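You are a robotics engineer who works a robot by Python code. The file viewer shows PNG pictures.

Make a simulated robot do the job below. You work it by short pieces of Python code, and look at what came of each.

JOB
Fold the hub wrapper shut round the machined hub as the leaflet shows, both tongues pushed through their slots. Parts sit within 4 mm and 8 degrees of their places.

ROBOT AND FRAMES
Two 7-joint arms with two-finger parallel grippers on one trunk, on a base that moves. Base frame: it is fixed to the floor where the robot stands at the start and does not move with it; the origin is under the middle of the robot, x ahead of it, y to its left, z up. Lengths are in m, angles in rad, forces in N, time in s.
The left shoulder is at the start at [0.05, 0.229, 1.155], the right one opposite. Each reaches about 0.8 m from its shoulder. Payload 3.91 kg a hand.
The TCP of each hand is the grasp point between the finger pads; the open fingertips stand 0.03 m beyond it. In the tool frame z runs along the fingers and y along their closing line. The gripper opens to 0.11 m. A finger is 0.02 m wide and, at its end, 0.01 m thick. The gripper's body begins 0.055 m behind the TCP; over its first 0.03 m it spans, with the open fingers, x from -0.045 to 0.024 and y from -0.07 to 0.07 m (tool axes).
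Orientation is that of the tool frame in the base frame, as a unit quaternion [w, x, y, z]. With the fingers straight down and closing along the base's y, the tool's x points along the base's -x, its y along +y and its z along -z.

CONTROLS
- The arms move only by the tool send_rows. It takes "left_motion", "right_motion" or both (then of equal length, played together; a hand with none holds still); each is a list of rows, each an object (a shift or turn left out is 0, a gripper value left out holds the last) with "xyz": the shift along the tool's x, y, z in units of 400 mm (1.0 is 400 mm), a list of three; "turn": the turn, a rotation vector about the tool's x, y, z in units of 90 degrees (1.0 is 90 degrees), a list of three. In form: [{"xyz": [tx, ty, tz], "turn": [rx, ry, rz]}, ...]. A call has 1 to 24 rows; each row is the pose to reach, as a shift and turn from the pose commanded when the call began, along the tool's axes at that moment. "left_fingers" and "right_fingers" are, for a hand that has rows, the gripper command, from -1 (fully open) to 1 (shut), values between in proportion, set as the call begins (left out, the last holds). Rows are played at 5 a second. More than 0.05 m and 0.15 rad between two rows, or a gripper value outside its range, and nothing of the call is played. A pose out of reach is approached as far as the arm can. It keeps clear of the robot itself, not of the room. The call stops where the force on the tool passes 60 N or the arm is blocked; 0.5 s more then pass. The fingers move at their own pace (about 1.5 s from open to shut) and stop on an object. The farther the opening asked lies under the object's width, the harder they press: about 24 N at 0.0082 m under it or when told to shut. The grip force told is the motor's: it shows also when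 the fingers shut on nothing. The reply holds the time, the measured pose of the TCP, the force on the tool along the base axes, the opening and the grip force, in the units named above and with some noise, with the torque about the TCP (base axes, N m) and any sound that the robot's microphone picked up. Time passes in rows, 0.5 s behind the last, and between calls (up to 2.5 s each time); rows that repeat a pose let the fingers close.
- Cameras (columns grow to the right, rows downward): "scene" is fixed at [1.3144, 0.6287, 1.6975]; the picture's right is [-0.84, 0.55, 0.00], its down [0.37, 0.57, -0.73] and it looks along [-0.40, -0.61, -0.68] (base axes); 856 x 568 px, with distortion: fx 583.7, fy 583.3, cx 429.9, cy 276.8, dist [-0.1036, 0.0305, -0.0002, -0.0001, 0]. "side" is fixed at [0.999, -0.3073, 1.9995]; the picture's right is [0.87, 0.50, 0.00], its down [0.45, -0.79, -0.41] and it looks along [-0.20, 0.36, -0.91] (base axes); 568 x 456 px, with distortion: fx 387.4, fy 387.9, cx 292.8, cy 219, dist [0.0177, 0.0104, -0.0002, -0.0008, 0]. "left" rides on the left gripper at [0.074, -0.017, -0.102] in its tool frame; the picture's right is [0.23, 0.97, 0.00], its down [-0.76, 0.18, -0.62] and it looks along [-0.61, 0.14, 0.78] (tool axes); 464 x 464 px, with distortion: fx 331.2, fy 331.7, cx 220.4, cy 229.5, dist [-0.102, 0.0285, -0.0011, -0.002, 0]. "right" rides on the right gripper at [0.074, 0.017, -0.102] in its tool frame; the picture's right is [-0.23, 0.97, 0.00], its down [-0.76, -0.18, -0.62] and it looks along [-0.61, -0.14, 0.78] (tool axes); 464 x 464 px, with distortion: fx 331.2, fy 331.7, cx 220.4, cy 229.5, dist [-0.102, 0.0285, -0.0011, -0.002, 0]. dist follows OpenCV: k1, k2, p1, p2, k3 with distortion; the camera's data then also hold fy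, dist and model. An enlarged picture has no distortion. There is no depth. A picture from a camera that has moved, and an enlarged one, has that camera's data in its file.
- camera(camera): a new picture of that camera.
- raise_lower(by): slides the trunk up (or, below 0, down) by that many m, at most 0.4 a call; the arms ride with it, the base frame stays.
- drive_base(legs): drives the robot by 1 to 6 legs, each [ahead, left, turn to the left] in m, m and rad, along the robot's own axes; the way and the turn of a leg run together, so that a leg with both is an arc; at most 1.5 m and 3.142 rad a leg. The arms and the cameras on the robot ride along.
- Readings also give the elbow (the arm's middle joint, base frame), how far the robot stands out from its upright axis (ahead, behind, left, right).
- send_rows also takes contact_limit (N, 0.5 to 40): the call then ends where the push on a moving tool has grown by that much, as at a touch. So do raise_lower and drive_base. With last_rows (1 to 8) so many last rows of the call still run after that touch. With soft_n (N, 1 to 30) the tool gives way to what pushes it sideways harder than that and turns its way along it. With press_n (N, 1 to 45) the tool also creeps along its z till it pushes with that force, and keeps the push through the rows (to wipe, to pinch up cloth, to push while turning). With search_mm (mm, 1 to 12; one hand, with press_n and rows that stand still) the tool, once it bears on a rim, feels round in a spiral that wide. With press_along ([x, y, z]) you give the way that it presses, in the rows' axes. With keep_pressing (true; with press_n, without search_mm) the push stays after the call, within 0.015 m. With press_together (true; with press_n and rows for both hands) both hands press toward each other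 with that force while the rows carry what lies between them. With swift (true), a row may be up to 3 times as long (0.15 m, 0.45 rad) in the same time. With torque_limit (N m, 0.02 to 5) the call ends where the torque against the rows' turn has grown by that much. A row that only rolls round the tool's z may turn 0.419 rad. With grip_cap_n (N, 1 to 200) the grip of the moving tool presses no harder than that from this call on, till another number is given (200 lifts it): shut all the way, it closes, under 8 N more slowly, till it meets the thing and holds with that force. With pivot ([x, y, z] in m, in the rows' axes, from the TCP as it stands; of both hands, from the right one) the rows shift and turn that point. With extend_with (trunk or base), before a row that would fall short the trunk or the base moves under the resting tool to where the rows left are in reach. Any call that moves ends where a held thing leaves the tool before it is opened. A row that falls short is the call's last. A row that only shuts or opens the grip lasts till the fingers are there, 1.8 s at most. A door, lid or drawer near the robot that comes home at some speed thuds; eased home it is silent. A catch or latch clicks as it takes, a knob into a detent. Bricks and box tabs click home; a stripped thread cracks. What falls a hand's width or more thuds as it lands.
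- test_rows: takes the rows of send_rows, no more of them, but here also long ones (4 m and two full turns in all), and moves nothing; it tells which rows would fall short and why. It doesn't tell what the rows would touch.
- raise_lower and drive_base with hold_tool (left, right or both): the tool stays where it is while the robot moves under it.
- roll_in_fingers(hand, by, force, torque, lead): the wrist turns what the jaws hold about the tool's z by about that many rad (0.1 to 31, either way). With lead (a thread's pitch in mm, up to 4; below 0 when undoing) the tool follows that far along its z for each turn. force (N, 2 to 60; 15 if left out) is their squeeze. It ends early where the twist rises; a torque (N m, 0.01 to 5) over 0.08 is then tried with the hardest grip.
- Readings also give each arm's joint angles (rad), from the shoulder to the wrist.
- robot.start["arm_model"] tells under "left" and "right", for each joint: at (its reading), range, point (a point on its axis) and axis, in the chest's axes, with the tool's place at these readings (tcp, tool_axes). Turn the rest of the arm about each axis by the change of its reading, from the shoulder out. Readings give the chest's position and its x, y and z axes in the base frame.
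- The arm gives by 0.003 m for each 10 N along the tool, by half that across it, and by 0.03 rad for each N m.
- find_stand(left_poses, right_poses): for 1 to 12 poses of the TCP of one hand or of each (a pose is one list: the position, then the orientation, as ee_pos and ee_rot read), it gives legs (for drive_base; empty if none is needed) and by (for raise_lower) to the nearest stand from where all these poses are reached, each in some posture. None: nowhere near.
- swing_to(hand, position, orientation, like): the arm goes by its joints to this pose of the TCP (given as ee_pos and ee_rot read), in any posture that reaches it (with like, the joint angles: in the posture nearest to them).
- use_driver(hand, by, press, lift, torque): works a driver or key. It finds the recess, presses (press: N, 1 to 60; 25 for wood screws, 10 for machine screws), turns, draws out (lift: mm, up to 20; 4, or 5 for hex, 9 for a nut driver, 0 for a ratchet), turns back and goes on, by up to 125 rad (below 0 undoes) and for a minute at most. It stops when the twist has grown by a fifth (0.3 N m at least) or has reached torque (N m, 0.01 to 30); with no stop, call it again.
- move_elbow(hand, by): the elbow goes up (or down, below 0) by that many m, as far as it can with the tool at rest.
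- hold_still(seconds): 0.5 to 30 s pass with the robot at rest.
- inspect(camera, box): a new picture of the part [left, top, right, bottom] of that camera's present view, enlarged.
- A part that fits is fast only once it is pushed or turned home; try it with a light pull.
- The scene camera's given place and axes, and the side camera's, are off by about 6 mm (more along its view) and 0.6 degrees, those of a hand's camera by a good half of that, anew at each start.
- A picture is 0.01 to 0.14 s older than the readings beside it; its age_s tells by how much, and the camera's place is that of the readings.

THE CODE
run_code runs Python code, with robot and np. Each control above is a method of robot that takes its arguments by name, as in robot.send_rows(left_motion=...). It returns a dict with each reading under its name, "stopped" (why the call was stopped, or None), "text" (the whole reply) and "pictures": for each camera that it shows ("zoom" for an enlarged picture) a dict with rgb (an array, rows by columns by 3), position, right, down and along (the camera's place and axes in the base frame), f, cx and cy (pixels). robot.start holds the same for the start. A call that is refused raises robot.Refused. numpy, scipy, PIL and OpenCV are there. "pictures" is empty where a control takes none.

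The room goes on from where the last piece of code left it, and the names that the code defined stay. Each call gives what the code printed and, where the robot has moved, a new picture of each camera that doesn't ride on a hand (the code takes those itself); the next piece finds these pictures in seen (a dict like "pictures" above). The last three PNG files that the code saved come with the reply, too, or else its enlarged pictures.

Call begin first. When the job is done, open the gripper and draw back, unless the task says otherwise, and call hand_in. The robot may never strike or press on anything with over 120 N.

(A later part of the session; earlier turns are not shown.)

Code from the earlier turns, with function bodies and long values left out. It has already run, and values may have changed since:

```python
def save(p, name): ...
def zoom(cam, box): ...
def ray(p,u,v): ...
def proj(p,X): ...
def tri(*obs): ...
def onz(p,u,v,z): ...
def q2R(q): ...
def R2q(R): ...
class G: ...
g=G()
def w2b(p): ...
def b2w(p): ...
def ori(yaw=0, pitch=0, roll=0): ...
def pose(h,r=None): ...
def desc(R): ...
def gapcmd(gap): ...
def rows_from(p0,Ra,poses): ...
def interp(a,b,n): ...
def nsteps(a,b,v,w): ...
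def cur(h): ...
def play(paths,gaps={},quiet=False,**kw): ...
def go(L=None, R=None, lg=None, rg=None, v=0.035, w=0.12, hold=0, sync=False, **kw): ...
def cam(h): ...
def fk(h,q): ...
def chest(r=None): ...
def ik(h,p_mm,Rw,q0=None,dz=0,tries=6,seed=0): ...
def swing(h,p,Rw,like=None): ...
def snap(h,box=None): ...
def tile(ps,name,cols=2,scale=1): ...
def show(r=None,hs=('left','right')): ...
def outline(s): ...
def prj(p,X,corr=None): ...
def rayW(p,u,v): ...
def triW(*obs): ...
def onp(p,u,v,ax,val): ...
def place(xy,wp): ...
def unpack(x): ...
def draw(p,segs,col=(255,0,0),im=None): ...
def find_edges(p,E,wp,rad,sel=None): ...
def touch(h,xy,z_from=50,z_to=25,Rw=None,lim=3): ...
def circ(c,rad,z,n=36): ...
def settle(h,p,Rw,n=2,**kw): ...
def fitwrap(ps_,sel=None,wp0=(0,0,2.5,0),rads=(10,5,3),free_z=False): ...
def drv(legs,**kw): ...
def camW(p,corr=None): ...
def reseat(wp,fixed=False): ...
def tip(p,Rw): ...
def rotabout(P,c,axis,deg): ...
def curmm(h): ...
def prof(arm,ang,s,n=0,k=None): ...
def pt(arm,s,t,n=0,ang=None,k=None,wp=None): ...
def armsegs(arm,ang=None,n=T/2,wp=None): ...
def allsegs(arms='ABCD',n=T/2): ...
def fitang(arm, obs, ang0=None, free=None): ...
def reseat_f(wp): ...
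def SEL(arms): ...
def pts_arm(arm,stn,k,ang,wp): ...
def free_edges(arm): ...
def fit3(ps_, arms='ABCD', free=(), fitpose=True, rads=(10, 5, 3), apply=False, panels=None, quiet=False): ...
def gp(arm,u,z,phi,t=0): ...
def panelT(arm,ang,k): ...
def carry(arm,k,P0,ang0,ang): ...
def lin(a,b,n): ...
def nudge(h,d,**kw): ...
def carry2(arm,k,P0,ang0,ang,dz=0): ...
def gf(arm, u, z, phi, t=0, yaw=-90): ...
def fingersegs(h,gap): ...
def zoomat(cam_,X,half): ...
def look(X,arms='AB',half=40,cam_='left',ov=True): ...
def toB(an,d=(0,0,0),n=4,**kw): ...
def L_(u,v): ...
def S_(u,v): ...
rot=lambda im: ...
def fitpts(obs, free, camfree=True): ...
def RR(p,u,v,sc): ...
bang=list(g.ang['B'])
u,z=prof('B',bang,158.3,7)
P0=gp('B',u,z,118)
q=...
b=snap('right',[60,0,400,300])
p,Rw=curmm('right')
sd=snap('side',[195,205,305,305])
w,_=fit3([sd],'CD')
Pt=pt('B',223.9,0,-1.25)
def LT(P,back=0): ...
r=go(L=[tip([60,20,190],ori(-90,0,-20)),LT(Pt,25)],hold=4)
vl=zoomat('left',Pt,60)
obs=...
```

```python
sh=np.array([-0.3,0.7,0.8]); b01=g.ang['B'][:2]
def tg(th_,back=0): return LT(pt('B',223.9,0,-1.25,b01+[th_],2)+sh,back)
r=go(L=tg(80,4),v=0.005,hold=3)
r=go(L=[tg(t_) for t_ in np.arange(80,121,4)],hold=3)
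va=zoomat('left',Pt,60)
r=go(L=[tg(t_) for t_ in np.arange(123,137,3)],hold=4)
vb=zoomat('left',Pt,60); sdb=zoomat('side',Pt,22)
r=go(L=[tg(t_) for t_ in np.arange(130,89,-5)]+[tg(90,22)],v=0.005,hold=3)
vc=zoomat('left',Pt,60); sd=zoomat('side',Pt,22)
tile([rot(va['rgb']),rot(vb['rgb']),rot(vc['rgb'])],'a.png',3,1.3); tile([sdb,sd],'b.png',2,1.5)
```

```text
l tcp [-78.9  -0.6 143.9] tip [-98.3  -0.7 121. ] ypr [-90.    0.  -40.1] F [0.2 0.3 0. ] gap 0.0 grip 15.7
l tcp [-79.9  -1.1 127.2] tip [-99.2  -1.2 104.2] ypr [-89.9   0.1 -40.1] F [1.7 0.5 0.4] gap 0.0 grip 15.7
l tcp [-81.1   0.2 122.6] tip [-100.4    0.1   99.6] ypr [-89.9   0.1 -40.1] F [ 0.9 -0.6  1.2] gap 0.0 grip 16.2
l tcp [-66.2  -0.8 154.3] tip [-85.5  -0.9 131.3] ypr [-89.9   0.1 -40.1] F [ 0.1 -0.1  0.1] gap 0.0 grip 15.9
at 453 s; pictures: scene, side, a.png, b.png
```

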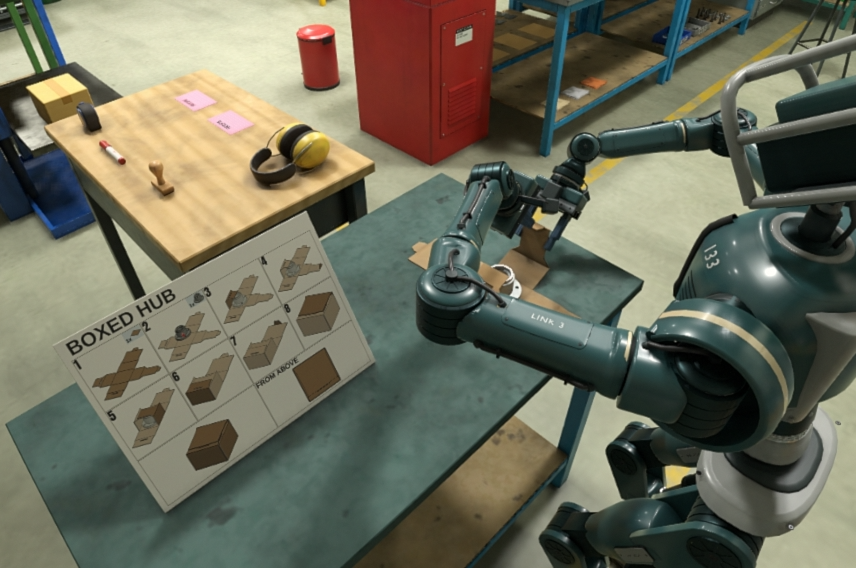

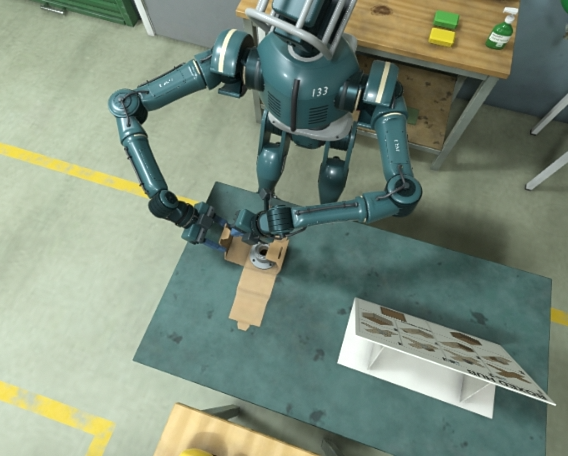

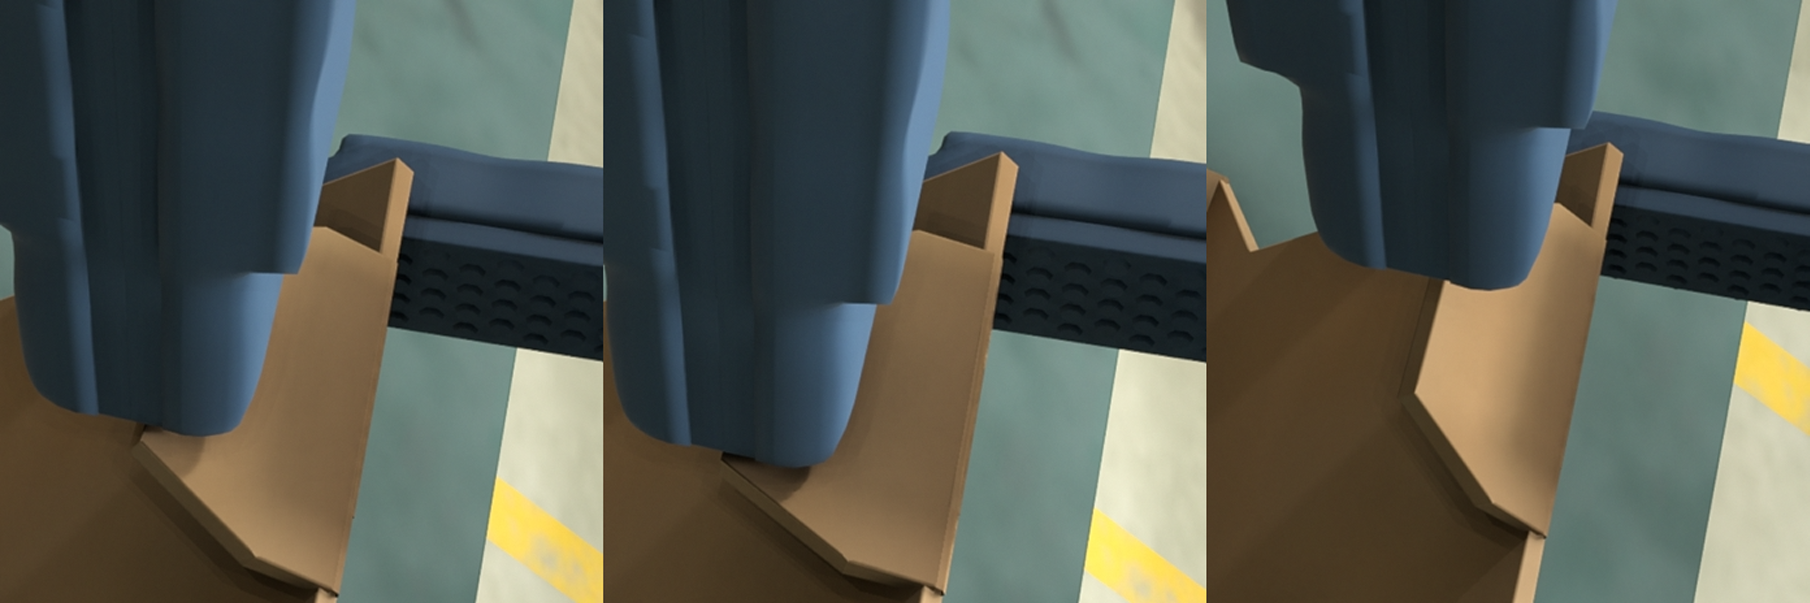

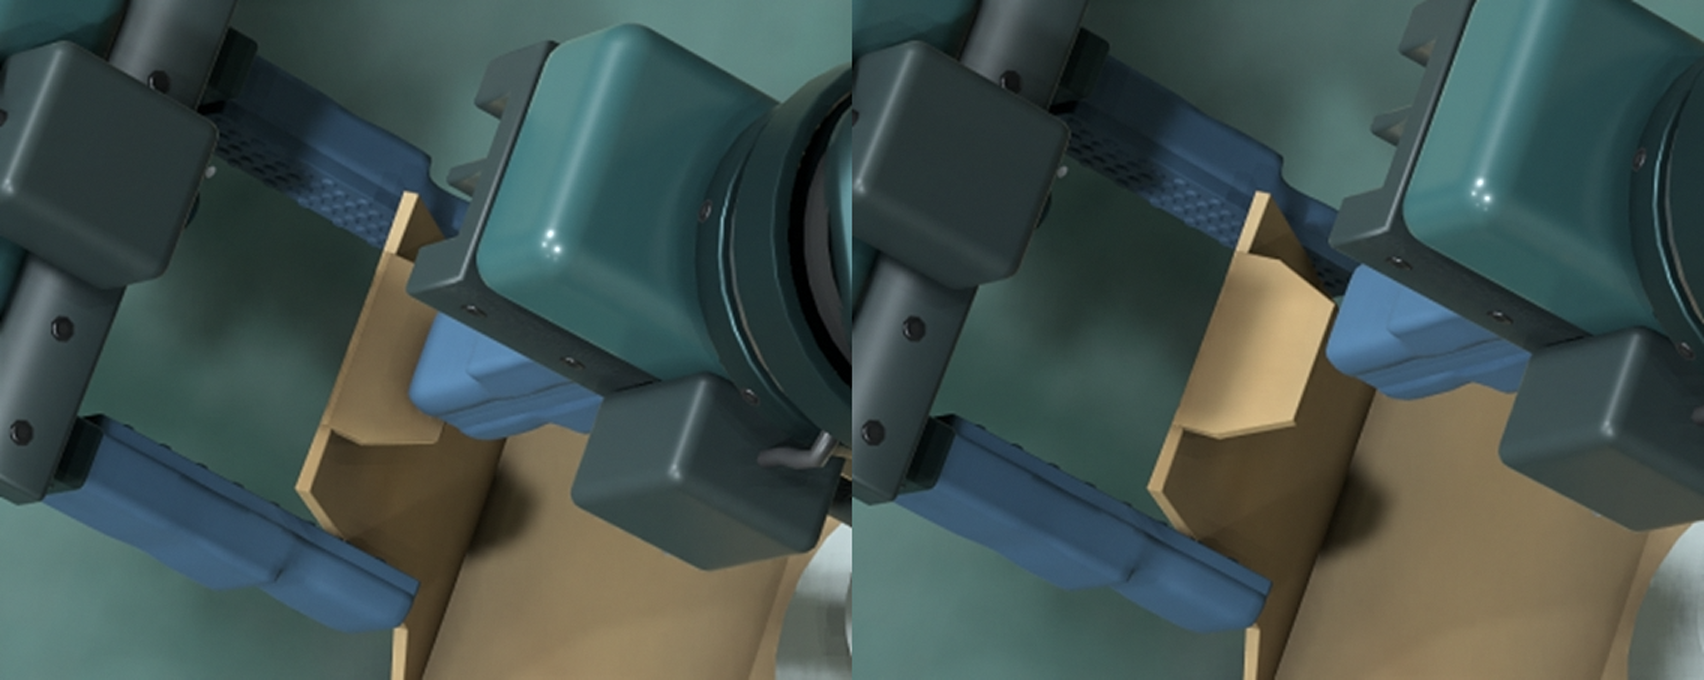

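```python
o3=1206.4
fitpts([(*RR(vb,721-603.2,459,1.3),'B',2,223.9,-11.8,-1.25),(*RR(vb,849-603.2,561,1.3),'B',2,211.6,-18.1,-1.25),(*RR(vb,943-603.2,590,1.3),'B',2,203.3,-18.1,-1.25),(*RR(vb,1002-603.2,152,1.3),'B',1,203,31.1,1.25),(*RR(vb,1018-603.2,166,1.3),'B',1,203,31.1,-1.25)],[('B',2)])
fitpts([(*RR(vc,1415-o3,394,1.3),'B',2,223.9,-11.8,-1.25),(*RR(vc,1492-o3,503,1.3),'B',2,211.6,-18.1,-1.25),(*RR(vc,1545-o3,534,1.3),'B',2,203.3,-18.1,-1.25),(*RR(vc,1608-o3,142,1.3),'B',1,203,31.1,1.25),(*RR(vc,1622-o3,154,1.3),'B',1,203,31.1,-1.25),(*RR(vc,1252-o3,251,1.3),'B',1,131.7,31.1,1.25),
(sd,1294/1.5-568,420/1.5,'B',2,223.9,11.8,-1.25),(sd,1335/1.5-568,301/1.5,'B',2,223.9,-11.8,-1.25),(sd,1147/1.5-568,488/1.5,'B',1,203,31.1,-1.25),(sd,1255/1.5-568,192/1.5,'B',1,203,-31.1,-1.25)],[('B',2)])
```

```text
{'B': [17.8, 66.6, 126.8]} shift [0.4 1.4 2.3] res [-3.8 -0.1  2.1 -1.5  2.5  0.4 -1.1  0.5 -0.1  0.9]
{'B': [17.8, 66.6, 93.6]} shift [-0.4  0.3  1.9 -0.   0.1 -0.2] res [-0.5  1.3  2.2  0.6 -0.9 -0.8 -0.6  0.1  0.2  1.2 -0.6 -3.5 -1.3 -1.  -1.3  2.   0.6  0.9  1.9 -1.8]
at 453 s; pictures: none, as the robot has not moved
```

```python
r=go(L=[tg(92,3)]+[tg(t_) for t_ in np.arange(95,144,4)],v=0.005,hold=4)
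vb=zoomat('left',Pt,60)
r=go(L=[tg(t_) for t_ in np.arange(135,89,-5)]+[tg(90,22)],v=0.005,hold=3)
vc=zoomat('left',Pt,60); sd=zoomat('side',Pt,22)
tile([rot(vb['rgb']),rot(vc['rgb']),sd],'a.png',3,1.1)
```

```text
l tcp [-83.8  -0.4 122.2] tip [-103.2   -0.5   99.3] ypr [-90.    0.  -40.1] F [1.2 0.  0.9] gap 0.0 grip 15.6
l tcp [-65.5   0.5 154.7] tip [-84.8   0.5 131.7] ypr [-89.9   0.1 -40.1] F [-0.1  0.3 -0.1] gap 0.0 grip 16.1
at 461 s; pictures: scene, side, a.png
```

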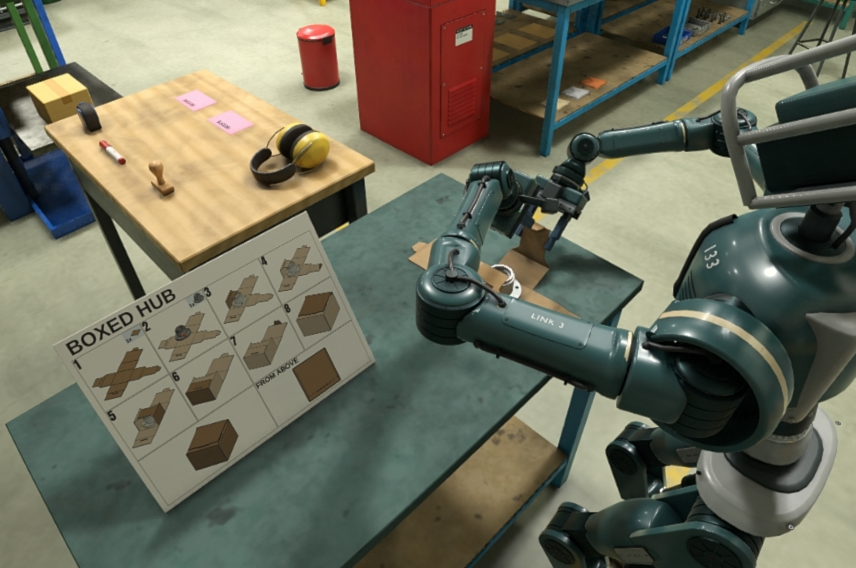

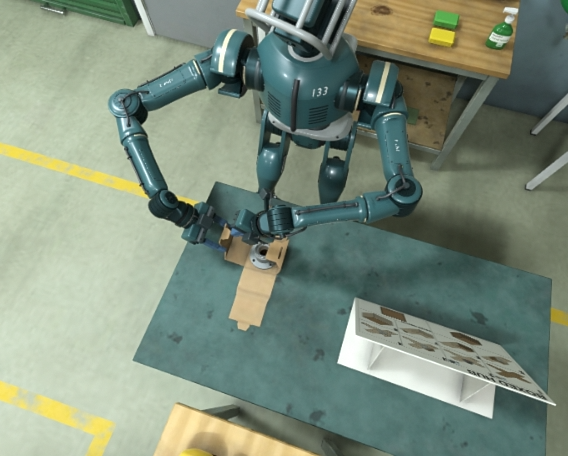

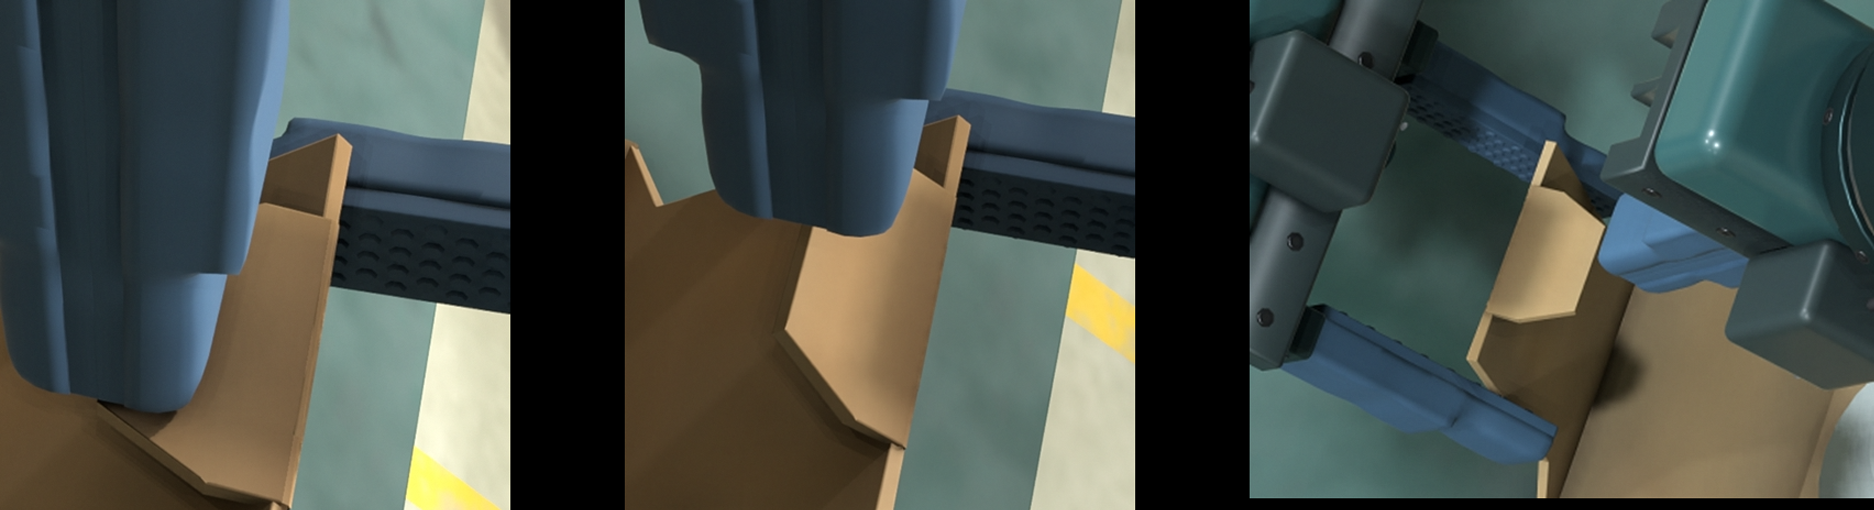

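```python
o2=624.8
fitpts([(*RR(vc,786-o2,330,1.1),'B',2,223.9,-11.8,-1.25),(*RR(vc,855-o2,421,1.1),'B',2,211.6,-18.1,-1.25),(*RR(vc,904-o2,446,1.1),'B',2,203.3,-18.1,-1.25),(*RR(vc,958-o2,115,1.1),'B',1,203,31.1,1.25),(*RR(vc,970-o2,125,1.1),'B',1,203,31.1,-1.25),(*RR(vc,657-o2,206,1.1),'B',1,131.7,31.1,1.25),
(sd,1574/1.1-1136,313/1.1,'B',2,223.9,11.8,-1.25),(sd,1604/1.1-1136,226/1.1,'B',2,223.9,-11.8,-1.25),(sd,1466/1.1-1136,358/1.1,'B',1,203,31.1,-1.25),(sd,1545/1.1-1136,141/1.1,'B',1,203,-31.1,-1.25)],[('B',2)])
b3=g.ang['B'][2]
r=go(L=[tip([60,20,200],ori(-90,0,-20)),tip([200,110,150],ori(-130,15))],lg=0.11,quiet=True)
# re-anchor the grip on the measured angles
bang=list(g.ang['B']); PB=curmm('right'); g.cb=list(bang); g.db=[0,0,0]
r=toB([8,90,b3],n=10)
r=toB([5,120,b3],n=12)
X=pt('B',215,0); vl=zoomat('left',X,90); sd=snap('side',[205,215,295,295])
fit3([sd],'BCD',free=[('B',0),('B',1)],panels={'B':[0,1]})
tile([rot(draw(vl,allsegs('B',n=-1.25))),draw(sd,allsegs(n=-1.25))],'a.png',2,1.7)
```

```text
{'B': [17.8, 66.6, 98.1]} shift [ 0.9  0.1  1.8 -0.1 -0.2 -0.5] res [ 0.1  0.9  1.9  0.8 -0.7 -0.9 -0.6  0.5  0.3  1.6 -1.5 -3.9 -0.8 -2.1 -0.8  0.8  0.1  2.   1.6 -0.7]
r tcp [-118.    -1.8   79. ] tip [-101.9   -1.8   53.7] ypr [ 0.4 32.5 -0.2] F [-0.8 -0.1  0.8] gap 0.061 grip 15.9
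r tcp [-86.5  -2.1  70.7] tip [-83.8  -2.1  40.8] ypr [ 0.1  5.2 -0.1] F [-1.4  0.7  1.3] gap 0.061 grip 16.4
fit wp [ 0.2 -1.2  6.5] {'B': [6.7, 119.6, 98.1]} n 78 res 0.3
at 470 s; pictures: scene, side, a.png
```

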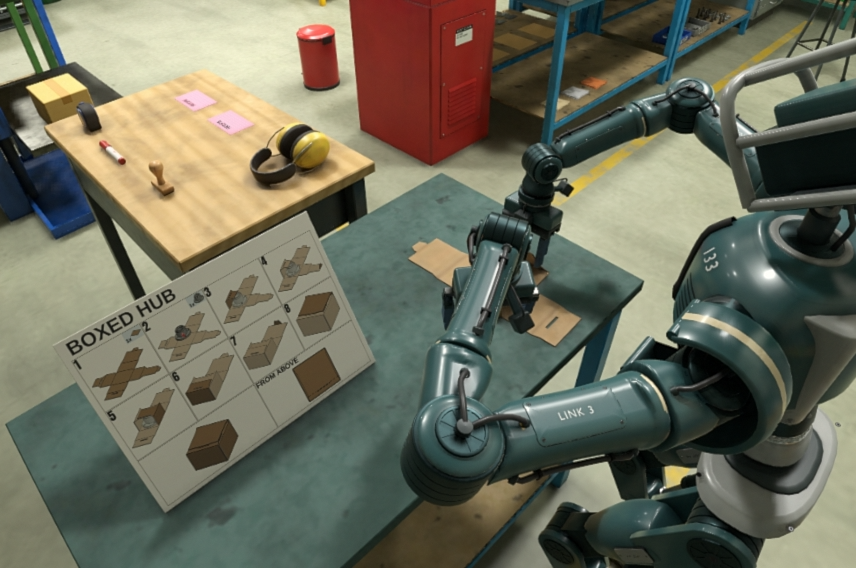

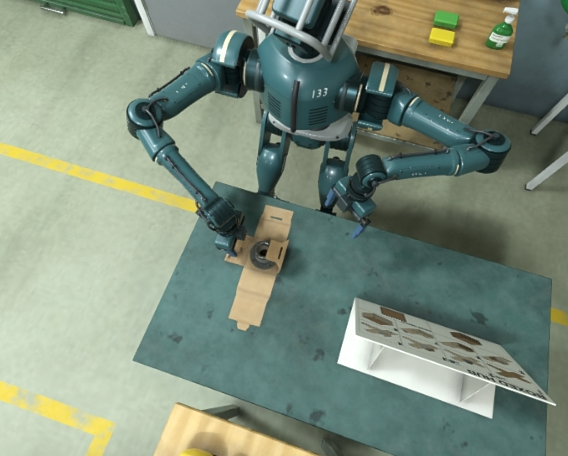

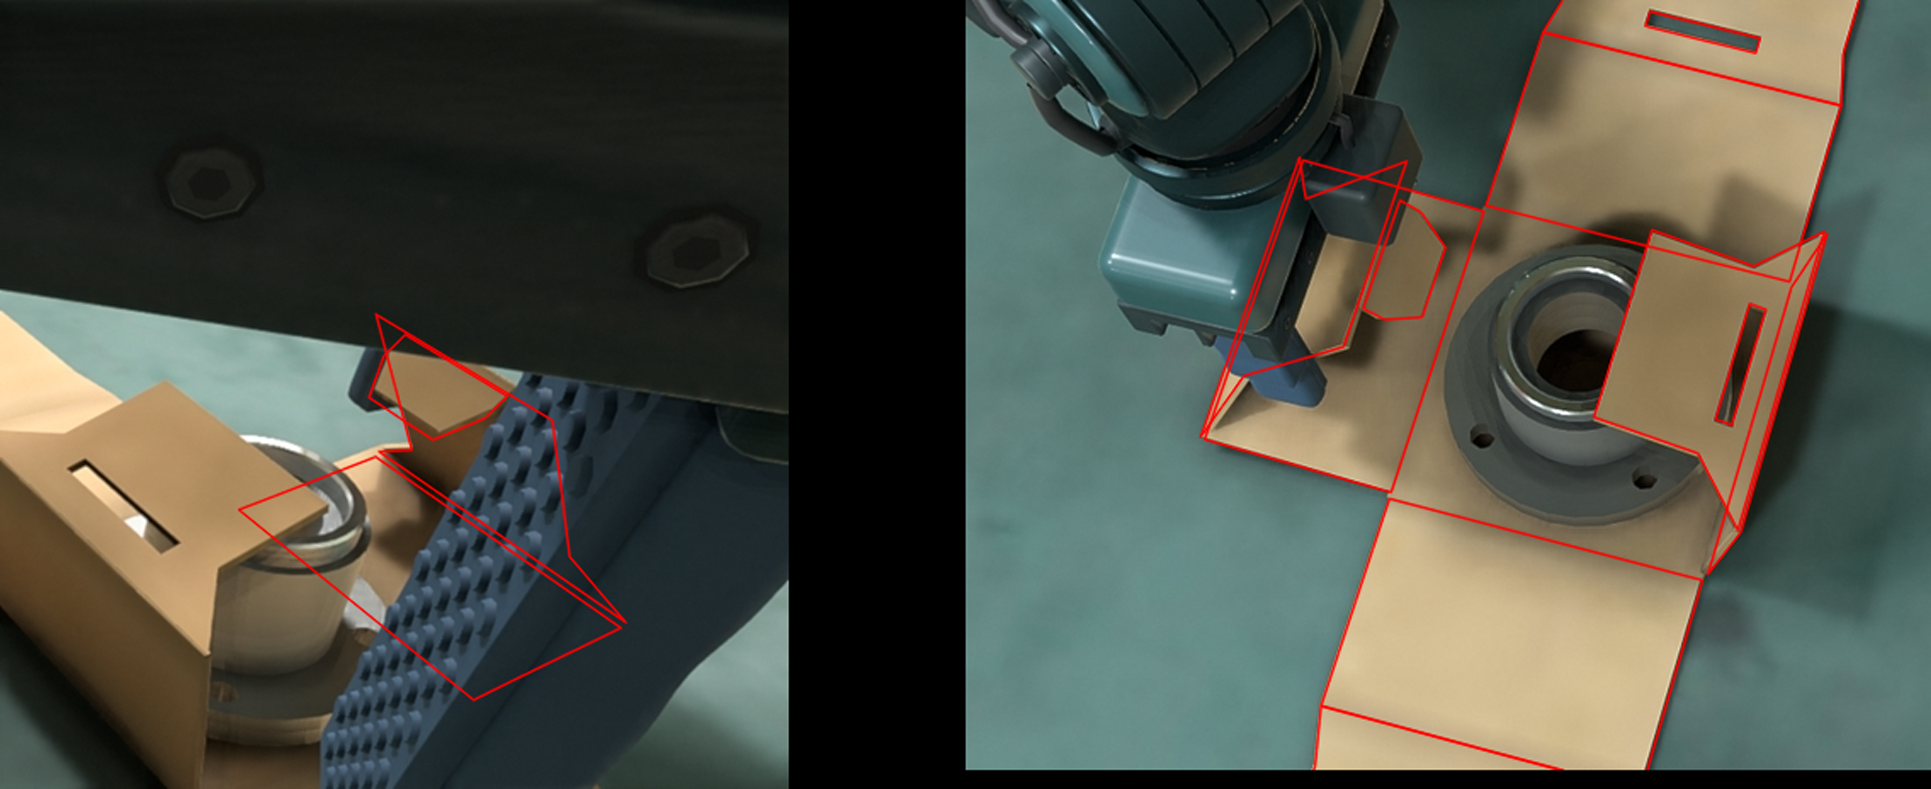

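```python
r=toB([2.5,136,b3],n=12,contact_limit=5)
sd1=snap('side',[205,215,295,295]); o1=draw(sd1,allsegs(n=-1.25))
if not r['stopped']:
    r=toB([10,100,b3],n=10)
    r=toB([45,85,b3],n=12)
    r=toB([70,78,b3],n=10)
    r=toB([42,92,b3],n=8)
    r=go(R=(None,None),rg=0.088,hold=5)
    p,Rw=curmm('right')
    r=go(R=[(p+Rw.apply([0,0,-45]),Rw),gp('B',120,150,60)],hold=3)
    g.ang['B']=[42,92,b3]
sd=snap('side',[205,205,315,305]); vr=snap('right'); 
w,_=fit3([sd],'CD'); g.wp=np.zeros(3); reseat_f([w[0],w[1],0,w[2]]); reseat([w[0],w[1],0,w[2]])
fit3([sd,vr],'BCD',free=[('B',0),('B',1)],panels={'B':[0,1]},rads=(20,10,5,3),apply=True)
tile([o1,draw(sd,allsegs(n=-1.25)),draw(vr,allsegs(n=-1.25))],'a.png',3,1.1)
```

```text
r tcp [-72.7  -2.3  59.8] tip [-76.8  -2.4  30.1] ypr [ 0.1 -8.  -0.2] F [-1.5  1.5  1.6] gap 0.061 grip 16.1
r tcp [-102.9   -0.3   79.8] tip [-92.5  -0.4  51.7] ypr [ 0.  20.4 -0.3] F [-0.5 -0.9  0. ] gap 0.061 grip 16.2
r tcp [-61.7  -1.  104.7] tip [-61.6  -1.   74.7] ypr [-0.   0.2 -0.1] F [-1.9  1.   0.7] gap 0.061 grip 16.1
r tcp [-23.5  -2.5 106.7] tip [-32.7  -2.6  78.1] ypr [ -0.  -17.9  -0.3] F [-1.6  1.6  0.4] gap 0.061 grip 16.0
r tcp [-60.2  -1.6 101.7] tip [-62.2  -1.7  71.8] ypr [-0.  -3.8 -0.1] F [-0.9  1.6  0.8] gap 0.061 grip 16.3
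r tcp [-60.2  -1.6 101.7] tip [-62.2  -1.7  71.8] ypr [-0.  -3.8 -0.1] F [-0.3  0.2  0. ] gap 0.0879 grip 0.1
r tcp [-137.1   -1.2  174. ] tip [-122.    -1.3  148. ] ypr [ 0.2 30.1 -0.4] F [-0.1  0.5  0.4] gap 0.0879 grip 0.0
fit wp [ 0.4 -0.5  3.2] {} n 90 res 0.24
fit wp [-0.1 -0.5  1.1] {'B': [34.1, 91.1, 98.1]} n 326 res 0.32
at 488 s; pictures: scene, side, a.png
```

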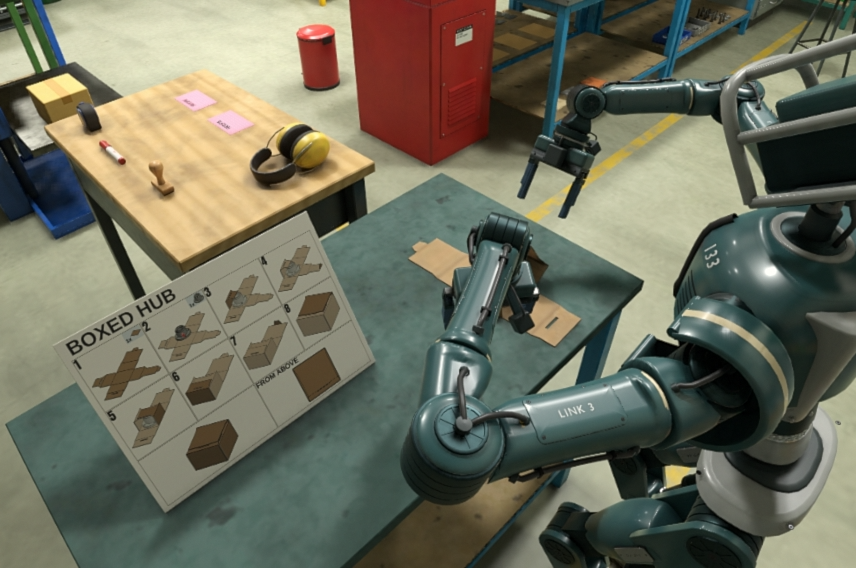

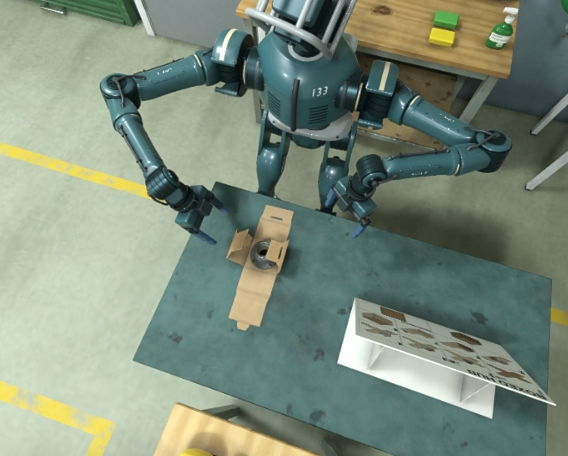

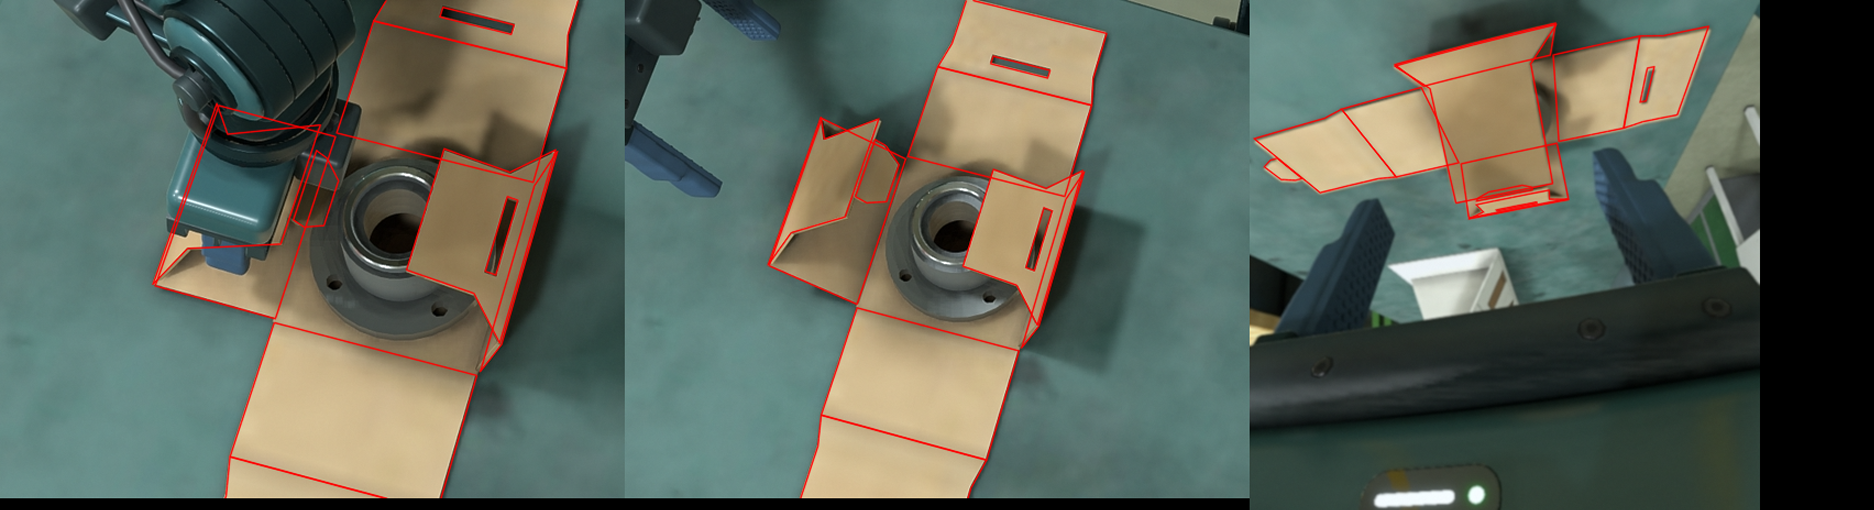

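```python
bang=list(g.ang['B'])
u,z=prof('B',bang,147.5,6); P0=gp('B',u,z,30); print(u,z)
r=go(R=[gp('B',u+50,z+45,40),gp('B',u+26,z+15,30)],L=tip([150,80,120],ori(-140,18)),rg=0.082,hold=3)
r=go(R=P0,v=0.006,hold=4)
b=snap('right',[60,0,400,300]); w,_=fit3([b],'B',rads=(10,5,3),panels={'B':[0,1]})
r=nudge('right',[0,float(w[1]-pose('right')[0][1]*1000),0],hold=4)
b=snap('right',[60,0,400,300]); w,_=fit3([b],'B',rads=(10,5,3),panels={'B':[0,1]})
tile([draw(b,allsegs('B',n=-1.25))],'a.png',1,1.5)
```

```text
78.5098987281403 60.17598317111925
l tcp [158.2  83.4 148.7] tip [151.   77.5 120.2] ypr [-139.8   18.1   -0.2] F [ 0.2 -0.2 -0.3] gap 0.1099 grip 0.1
r tcp [-131.7   -1.2   89.4] tip [-105.6   -1.4   74.5] ypr [ 0.  60.3 -0.3] F [ 0.2 -0.2 -0.3] gap 0.0819 grip 0.1
r tcp [-105.1   -0.1   75.6] tip [-79.1  -0.2  60.7] ypr [ 0.  60.2 -0.3] F [0.2 0.1 0. ] gap 0.0819 grip 0.1
fit wp [ 1.  -2.2 -0.7] {} n 33 res 0.19
r tcp [-104.1   -1.4   75.4] tip [-78.1  -1.5  60.5] ypr [ 0.  60.2 -0.3] F [-0.2 -0.2  0.1] gap 0.0819 grip 0.1
fit wp [ 1.6 -3.2  2.5] {} n 34 res 0.28
at 493 s; pictures: scene, side, a.png
```

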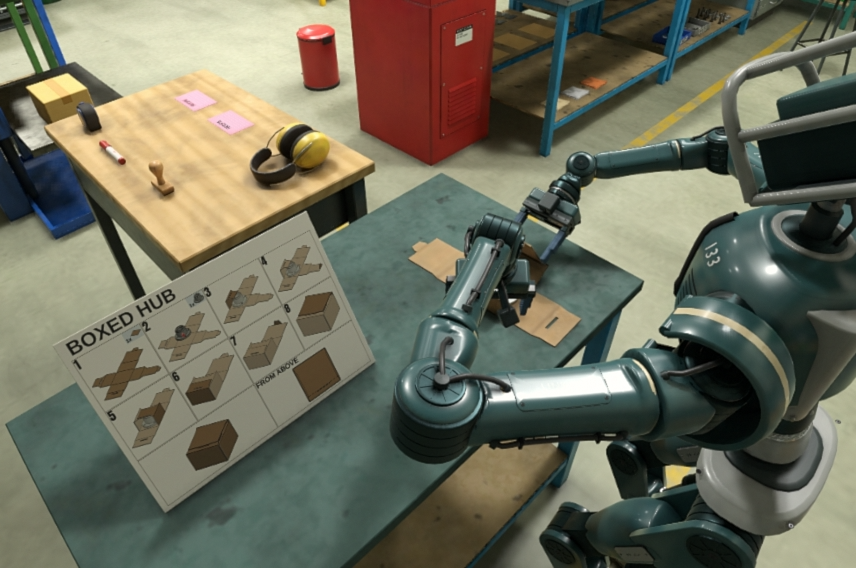

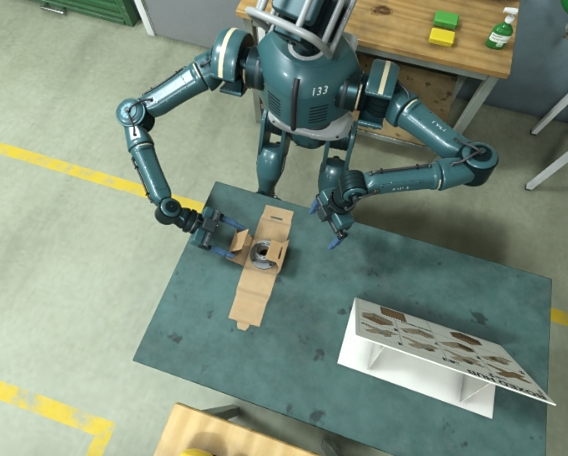

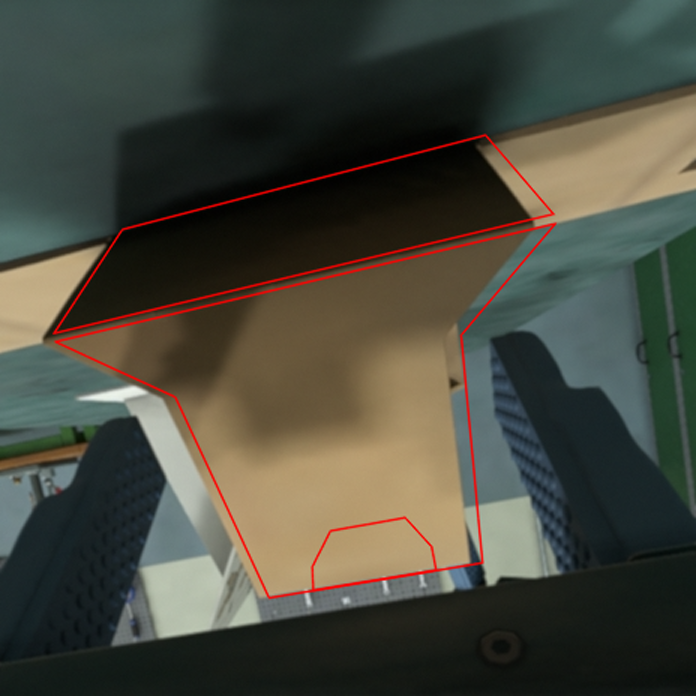

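```python
r=nudge('right',[0,-1.6,0],hold=4)
b=snap('right',[60,0,400,300]); w,_=fit3([b],'B',rads=(10,5,3),panels={'B':[0,1]})
r=go(R=(None,None),rg=0.0,grip_cap_n=16,hold=8)
PB=curmm('right'); g.cb=list(bang); g.db=[0,0,0]
r=toB([70,80,b3],(0,1,0),n=14)
r=toB([88,69,b3],(0,1,-.5),n=8)
r=toB([102,60,b3],(0,1,-.5),n=8)
X=np.array([50,0,66.]); print(np.round(pt('B',223.9,0),1),np.round(pt('A',123.55,0,-1.25),1))
v1,sd=look(X,ov=False)
```

```text
r tcp [-104.    -2.6   75. ] tip [-78.   -2.7  60.1] ypr [ 0.  60.2 -0.3] F [ 0.1  0.  -0.4] gap 0.0819 grip 0.1
fit wp [-1.5 -1.5 -7.7] {} n 38 res 0.41
r tcp [-104.    -2.4   74.9] tip [-77.9  -2.3  60.1] ypr [ 0.8 60.3 -0.5] F [-0.1  0.3  0.1] gap 0.061 grip 14.1
r tcp [-58.4  -1.2  95.4] tip [-40.9  -1.3  71. ] ypr [ 0.  35.6 -0.2] F [-0.3 -0.5 -2.1] gap 0.061 grip 14.3
r tcp [-35.9  -2.5  97. ] tip [-21.6  -2.4  70.6] ypr [-0.1 28.5  0.2] F [-1.4  1.1 -2.3] gap 0.061 grip 14.3
r tcp [-17.9  -2.6  94.1] tip [-6.  -2.6 66.6] ypr [ 0.1 23.5  0. ] F [-1.6  2.4  0.6] gap 0.061 grip 14.1
[50.   0.  69.2] [51.6  0.  63.3]
at 505 s; pictures: scene, side, a.png
```

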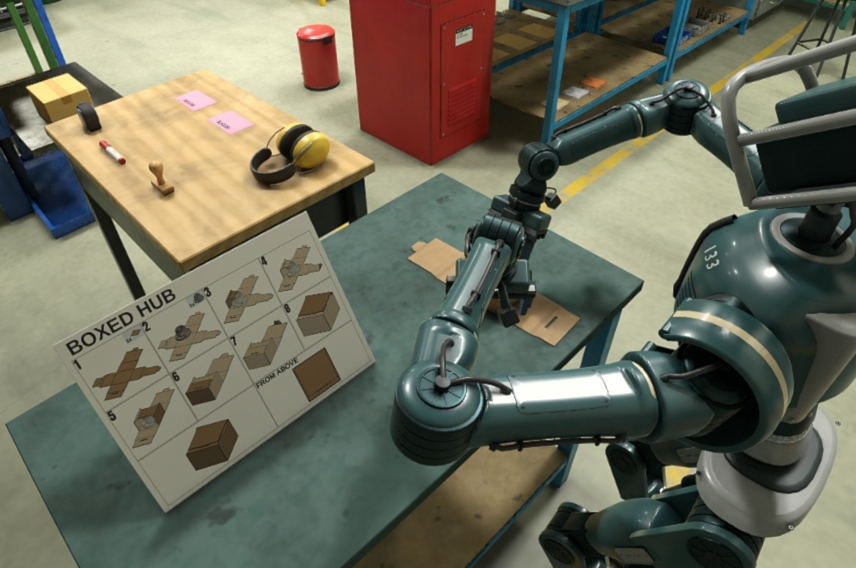

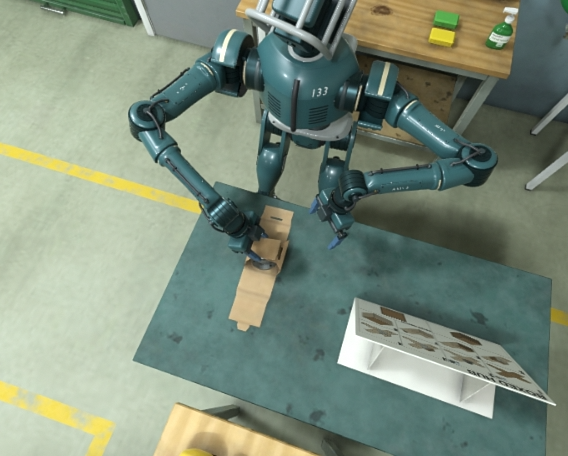

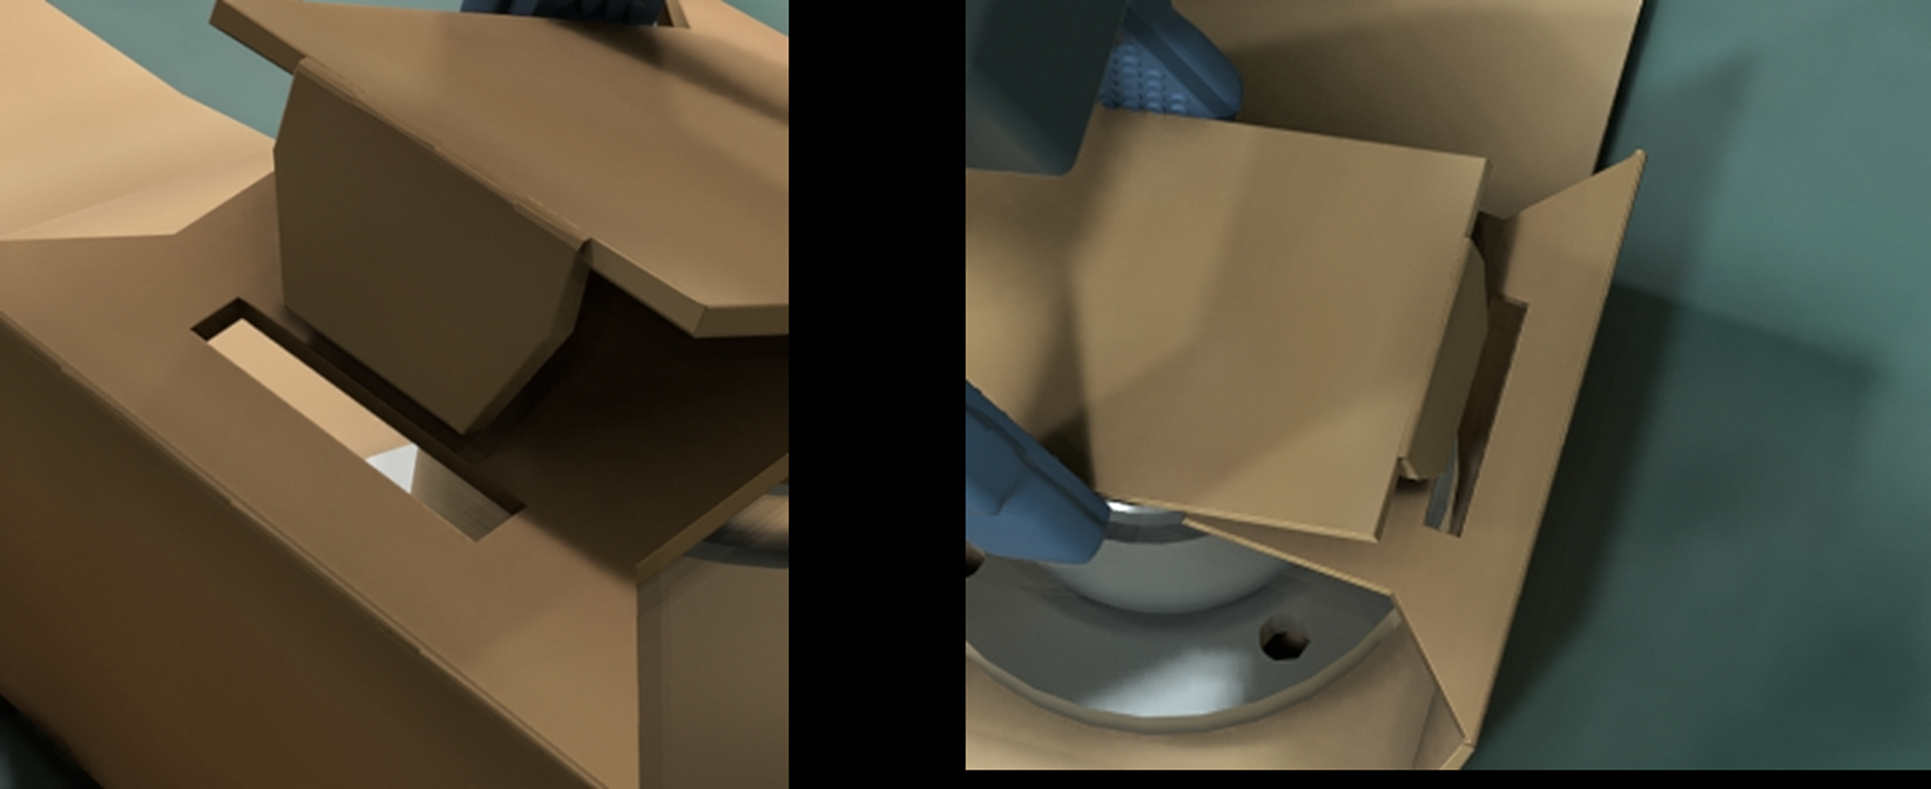

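```python
def gapcalc(P):
    Q={k:triW(L_(*a),S_(*b)) for k,(a,b) in P.items()}
    tipc=(Q['tip-'][0]+Q['tip+'][0])/2; slotc=sum(Q[k][0] for k in('so-','so+','si-','si+'))/4
    print({k:Q[k][1][0] for k in Q},'outer tip edge - slot centre',tipc-slotc); return tipc-slotc
d=gapcalc({'tip-':((286,307),(1445,472)),'tip+':((461,434),(1488,331)),'so-':((190,329),(1459,536)),'so+':((477,542),(1529,304)),'si-':((238,297),(1424,525)),'si+':((526,507),(1495,293))})
db1=float(np.clip((0.9-d[0])/1.05,-3,4)); dal=float(np.clip((d[2]-0.5-0.22*db1)/1.57,0,4)); print(db1,dal)
r=toB([102+db1,60-db1,b3],(0,1,-.5),n=3)
r=toB([102+db1,60-db1+dal,b3],(0,1,-.5),n=3)
v1,sd=look(X,ov=False)
```

```text
{'tip-': 0.0, 'tip+': 0.1, 'so-': 0.1, 'so+': 0.1, 'si-': 0.0, 'si+': 0.2} outer tip edge - slot centre [-1.525  0.125  4.4  ]
2.309523809523808 2.1604488929329775
r tcp [-14.3  -2.8  94.6] tip [-2.3 -2.8 67.1] ypr [ 0.1 23.6  0. ] F [-1.4  1.4 -0.2] gap 0.061 grip 14.1
r tcp [-14.4  -2.7  92.7] tip [-3.4 -2.7 64.8] ypr [ 0.1 21.4  0. ] F [-0.5  1.3  1.4] gap 0.061 grip 14.1
at 508 s; pictures: scene, side, a.png
```

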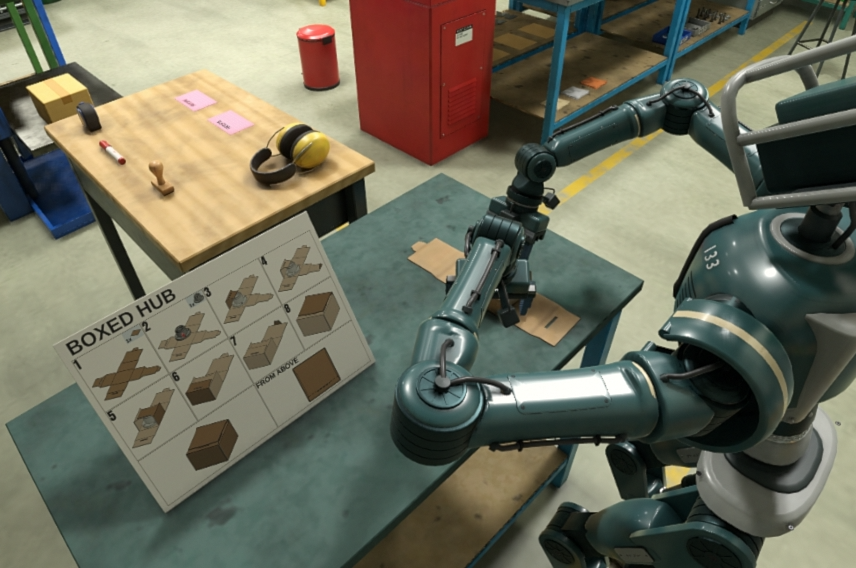

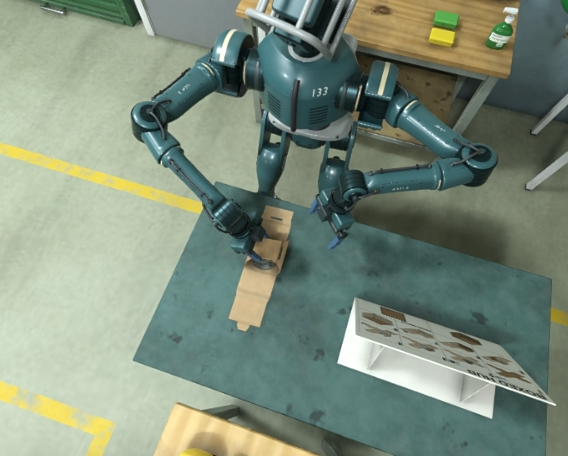

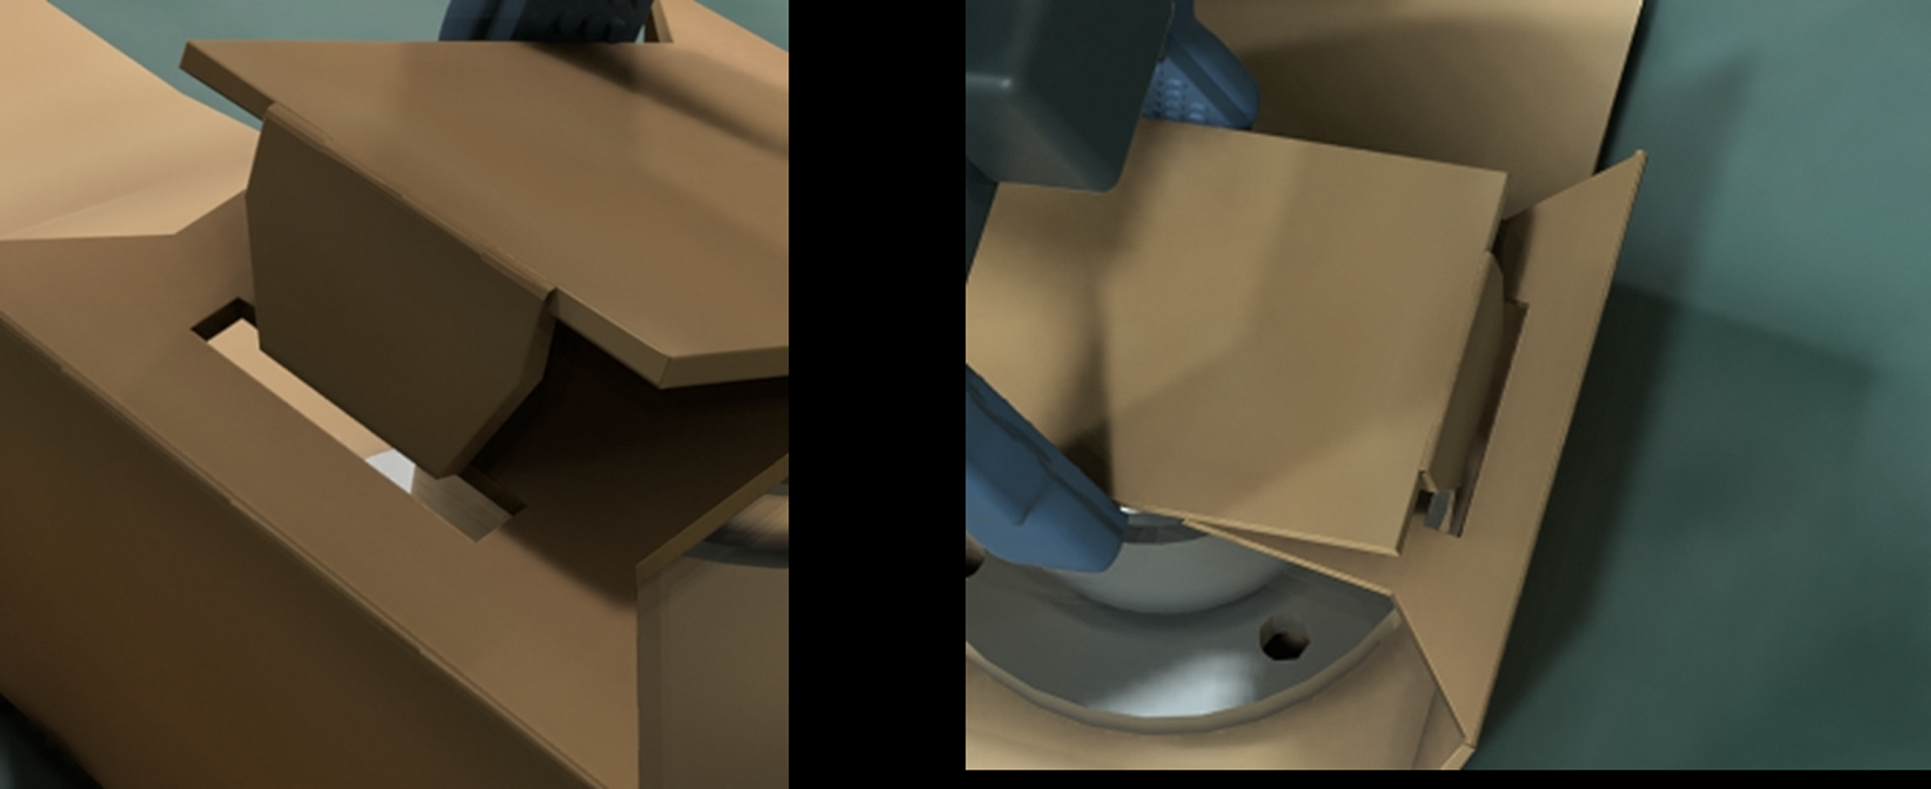

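```python
imgs=[]
for an in ([104,64.5],[103.5,69],[103,73],[102.5,77]):
    r=toB(an+[b3],(0,1,-.5),n=5,contact_limit=6)
    imgs.append(rot(zoomat('left',X,40)['rgb']))
    if r['stopped']: break
tile(imgs,'a.png',2,1.4)
```

```text
r tcp [-11.7  -3.3  90.7] tip [-3.  -3.3 62. ] ypr [ 0.1 16.9 -0. ] F [-0.5  0.7  1.2] gap 0.061 grip 13.8
r tcp [-10.7  -3.4  90.8] tip [-3.9 -3.3 61.6] ypr [-0.  13.1  0.1] F [-0.7  1.3 -0.8] gap 0.061 grip 14.3
r tcp [-8.3 -2.5 87.8] tip [-3.4 -2.5 58.2] ypr [-0.   9.5  0.1] F [-0.8  1.4 -0.6] gap 0.061 grip 14.0
  >> heard: click
r tcp [-6.  -2.7 87.3] tip [-2.8 -2.6 57.5] ypr [0.  6.3 0.3] F [ 2.3 -1.2  0.7] gap 0.061 grip 13.7
at 515 s; pictures: scene, side, a.png
```

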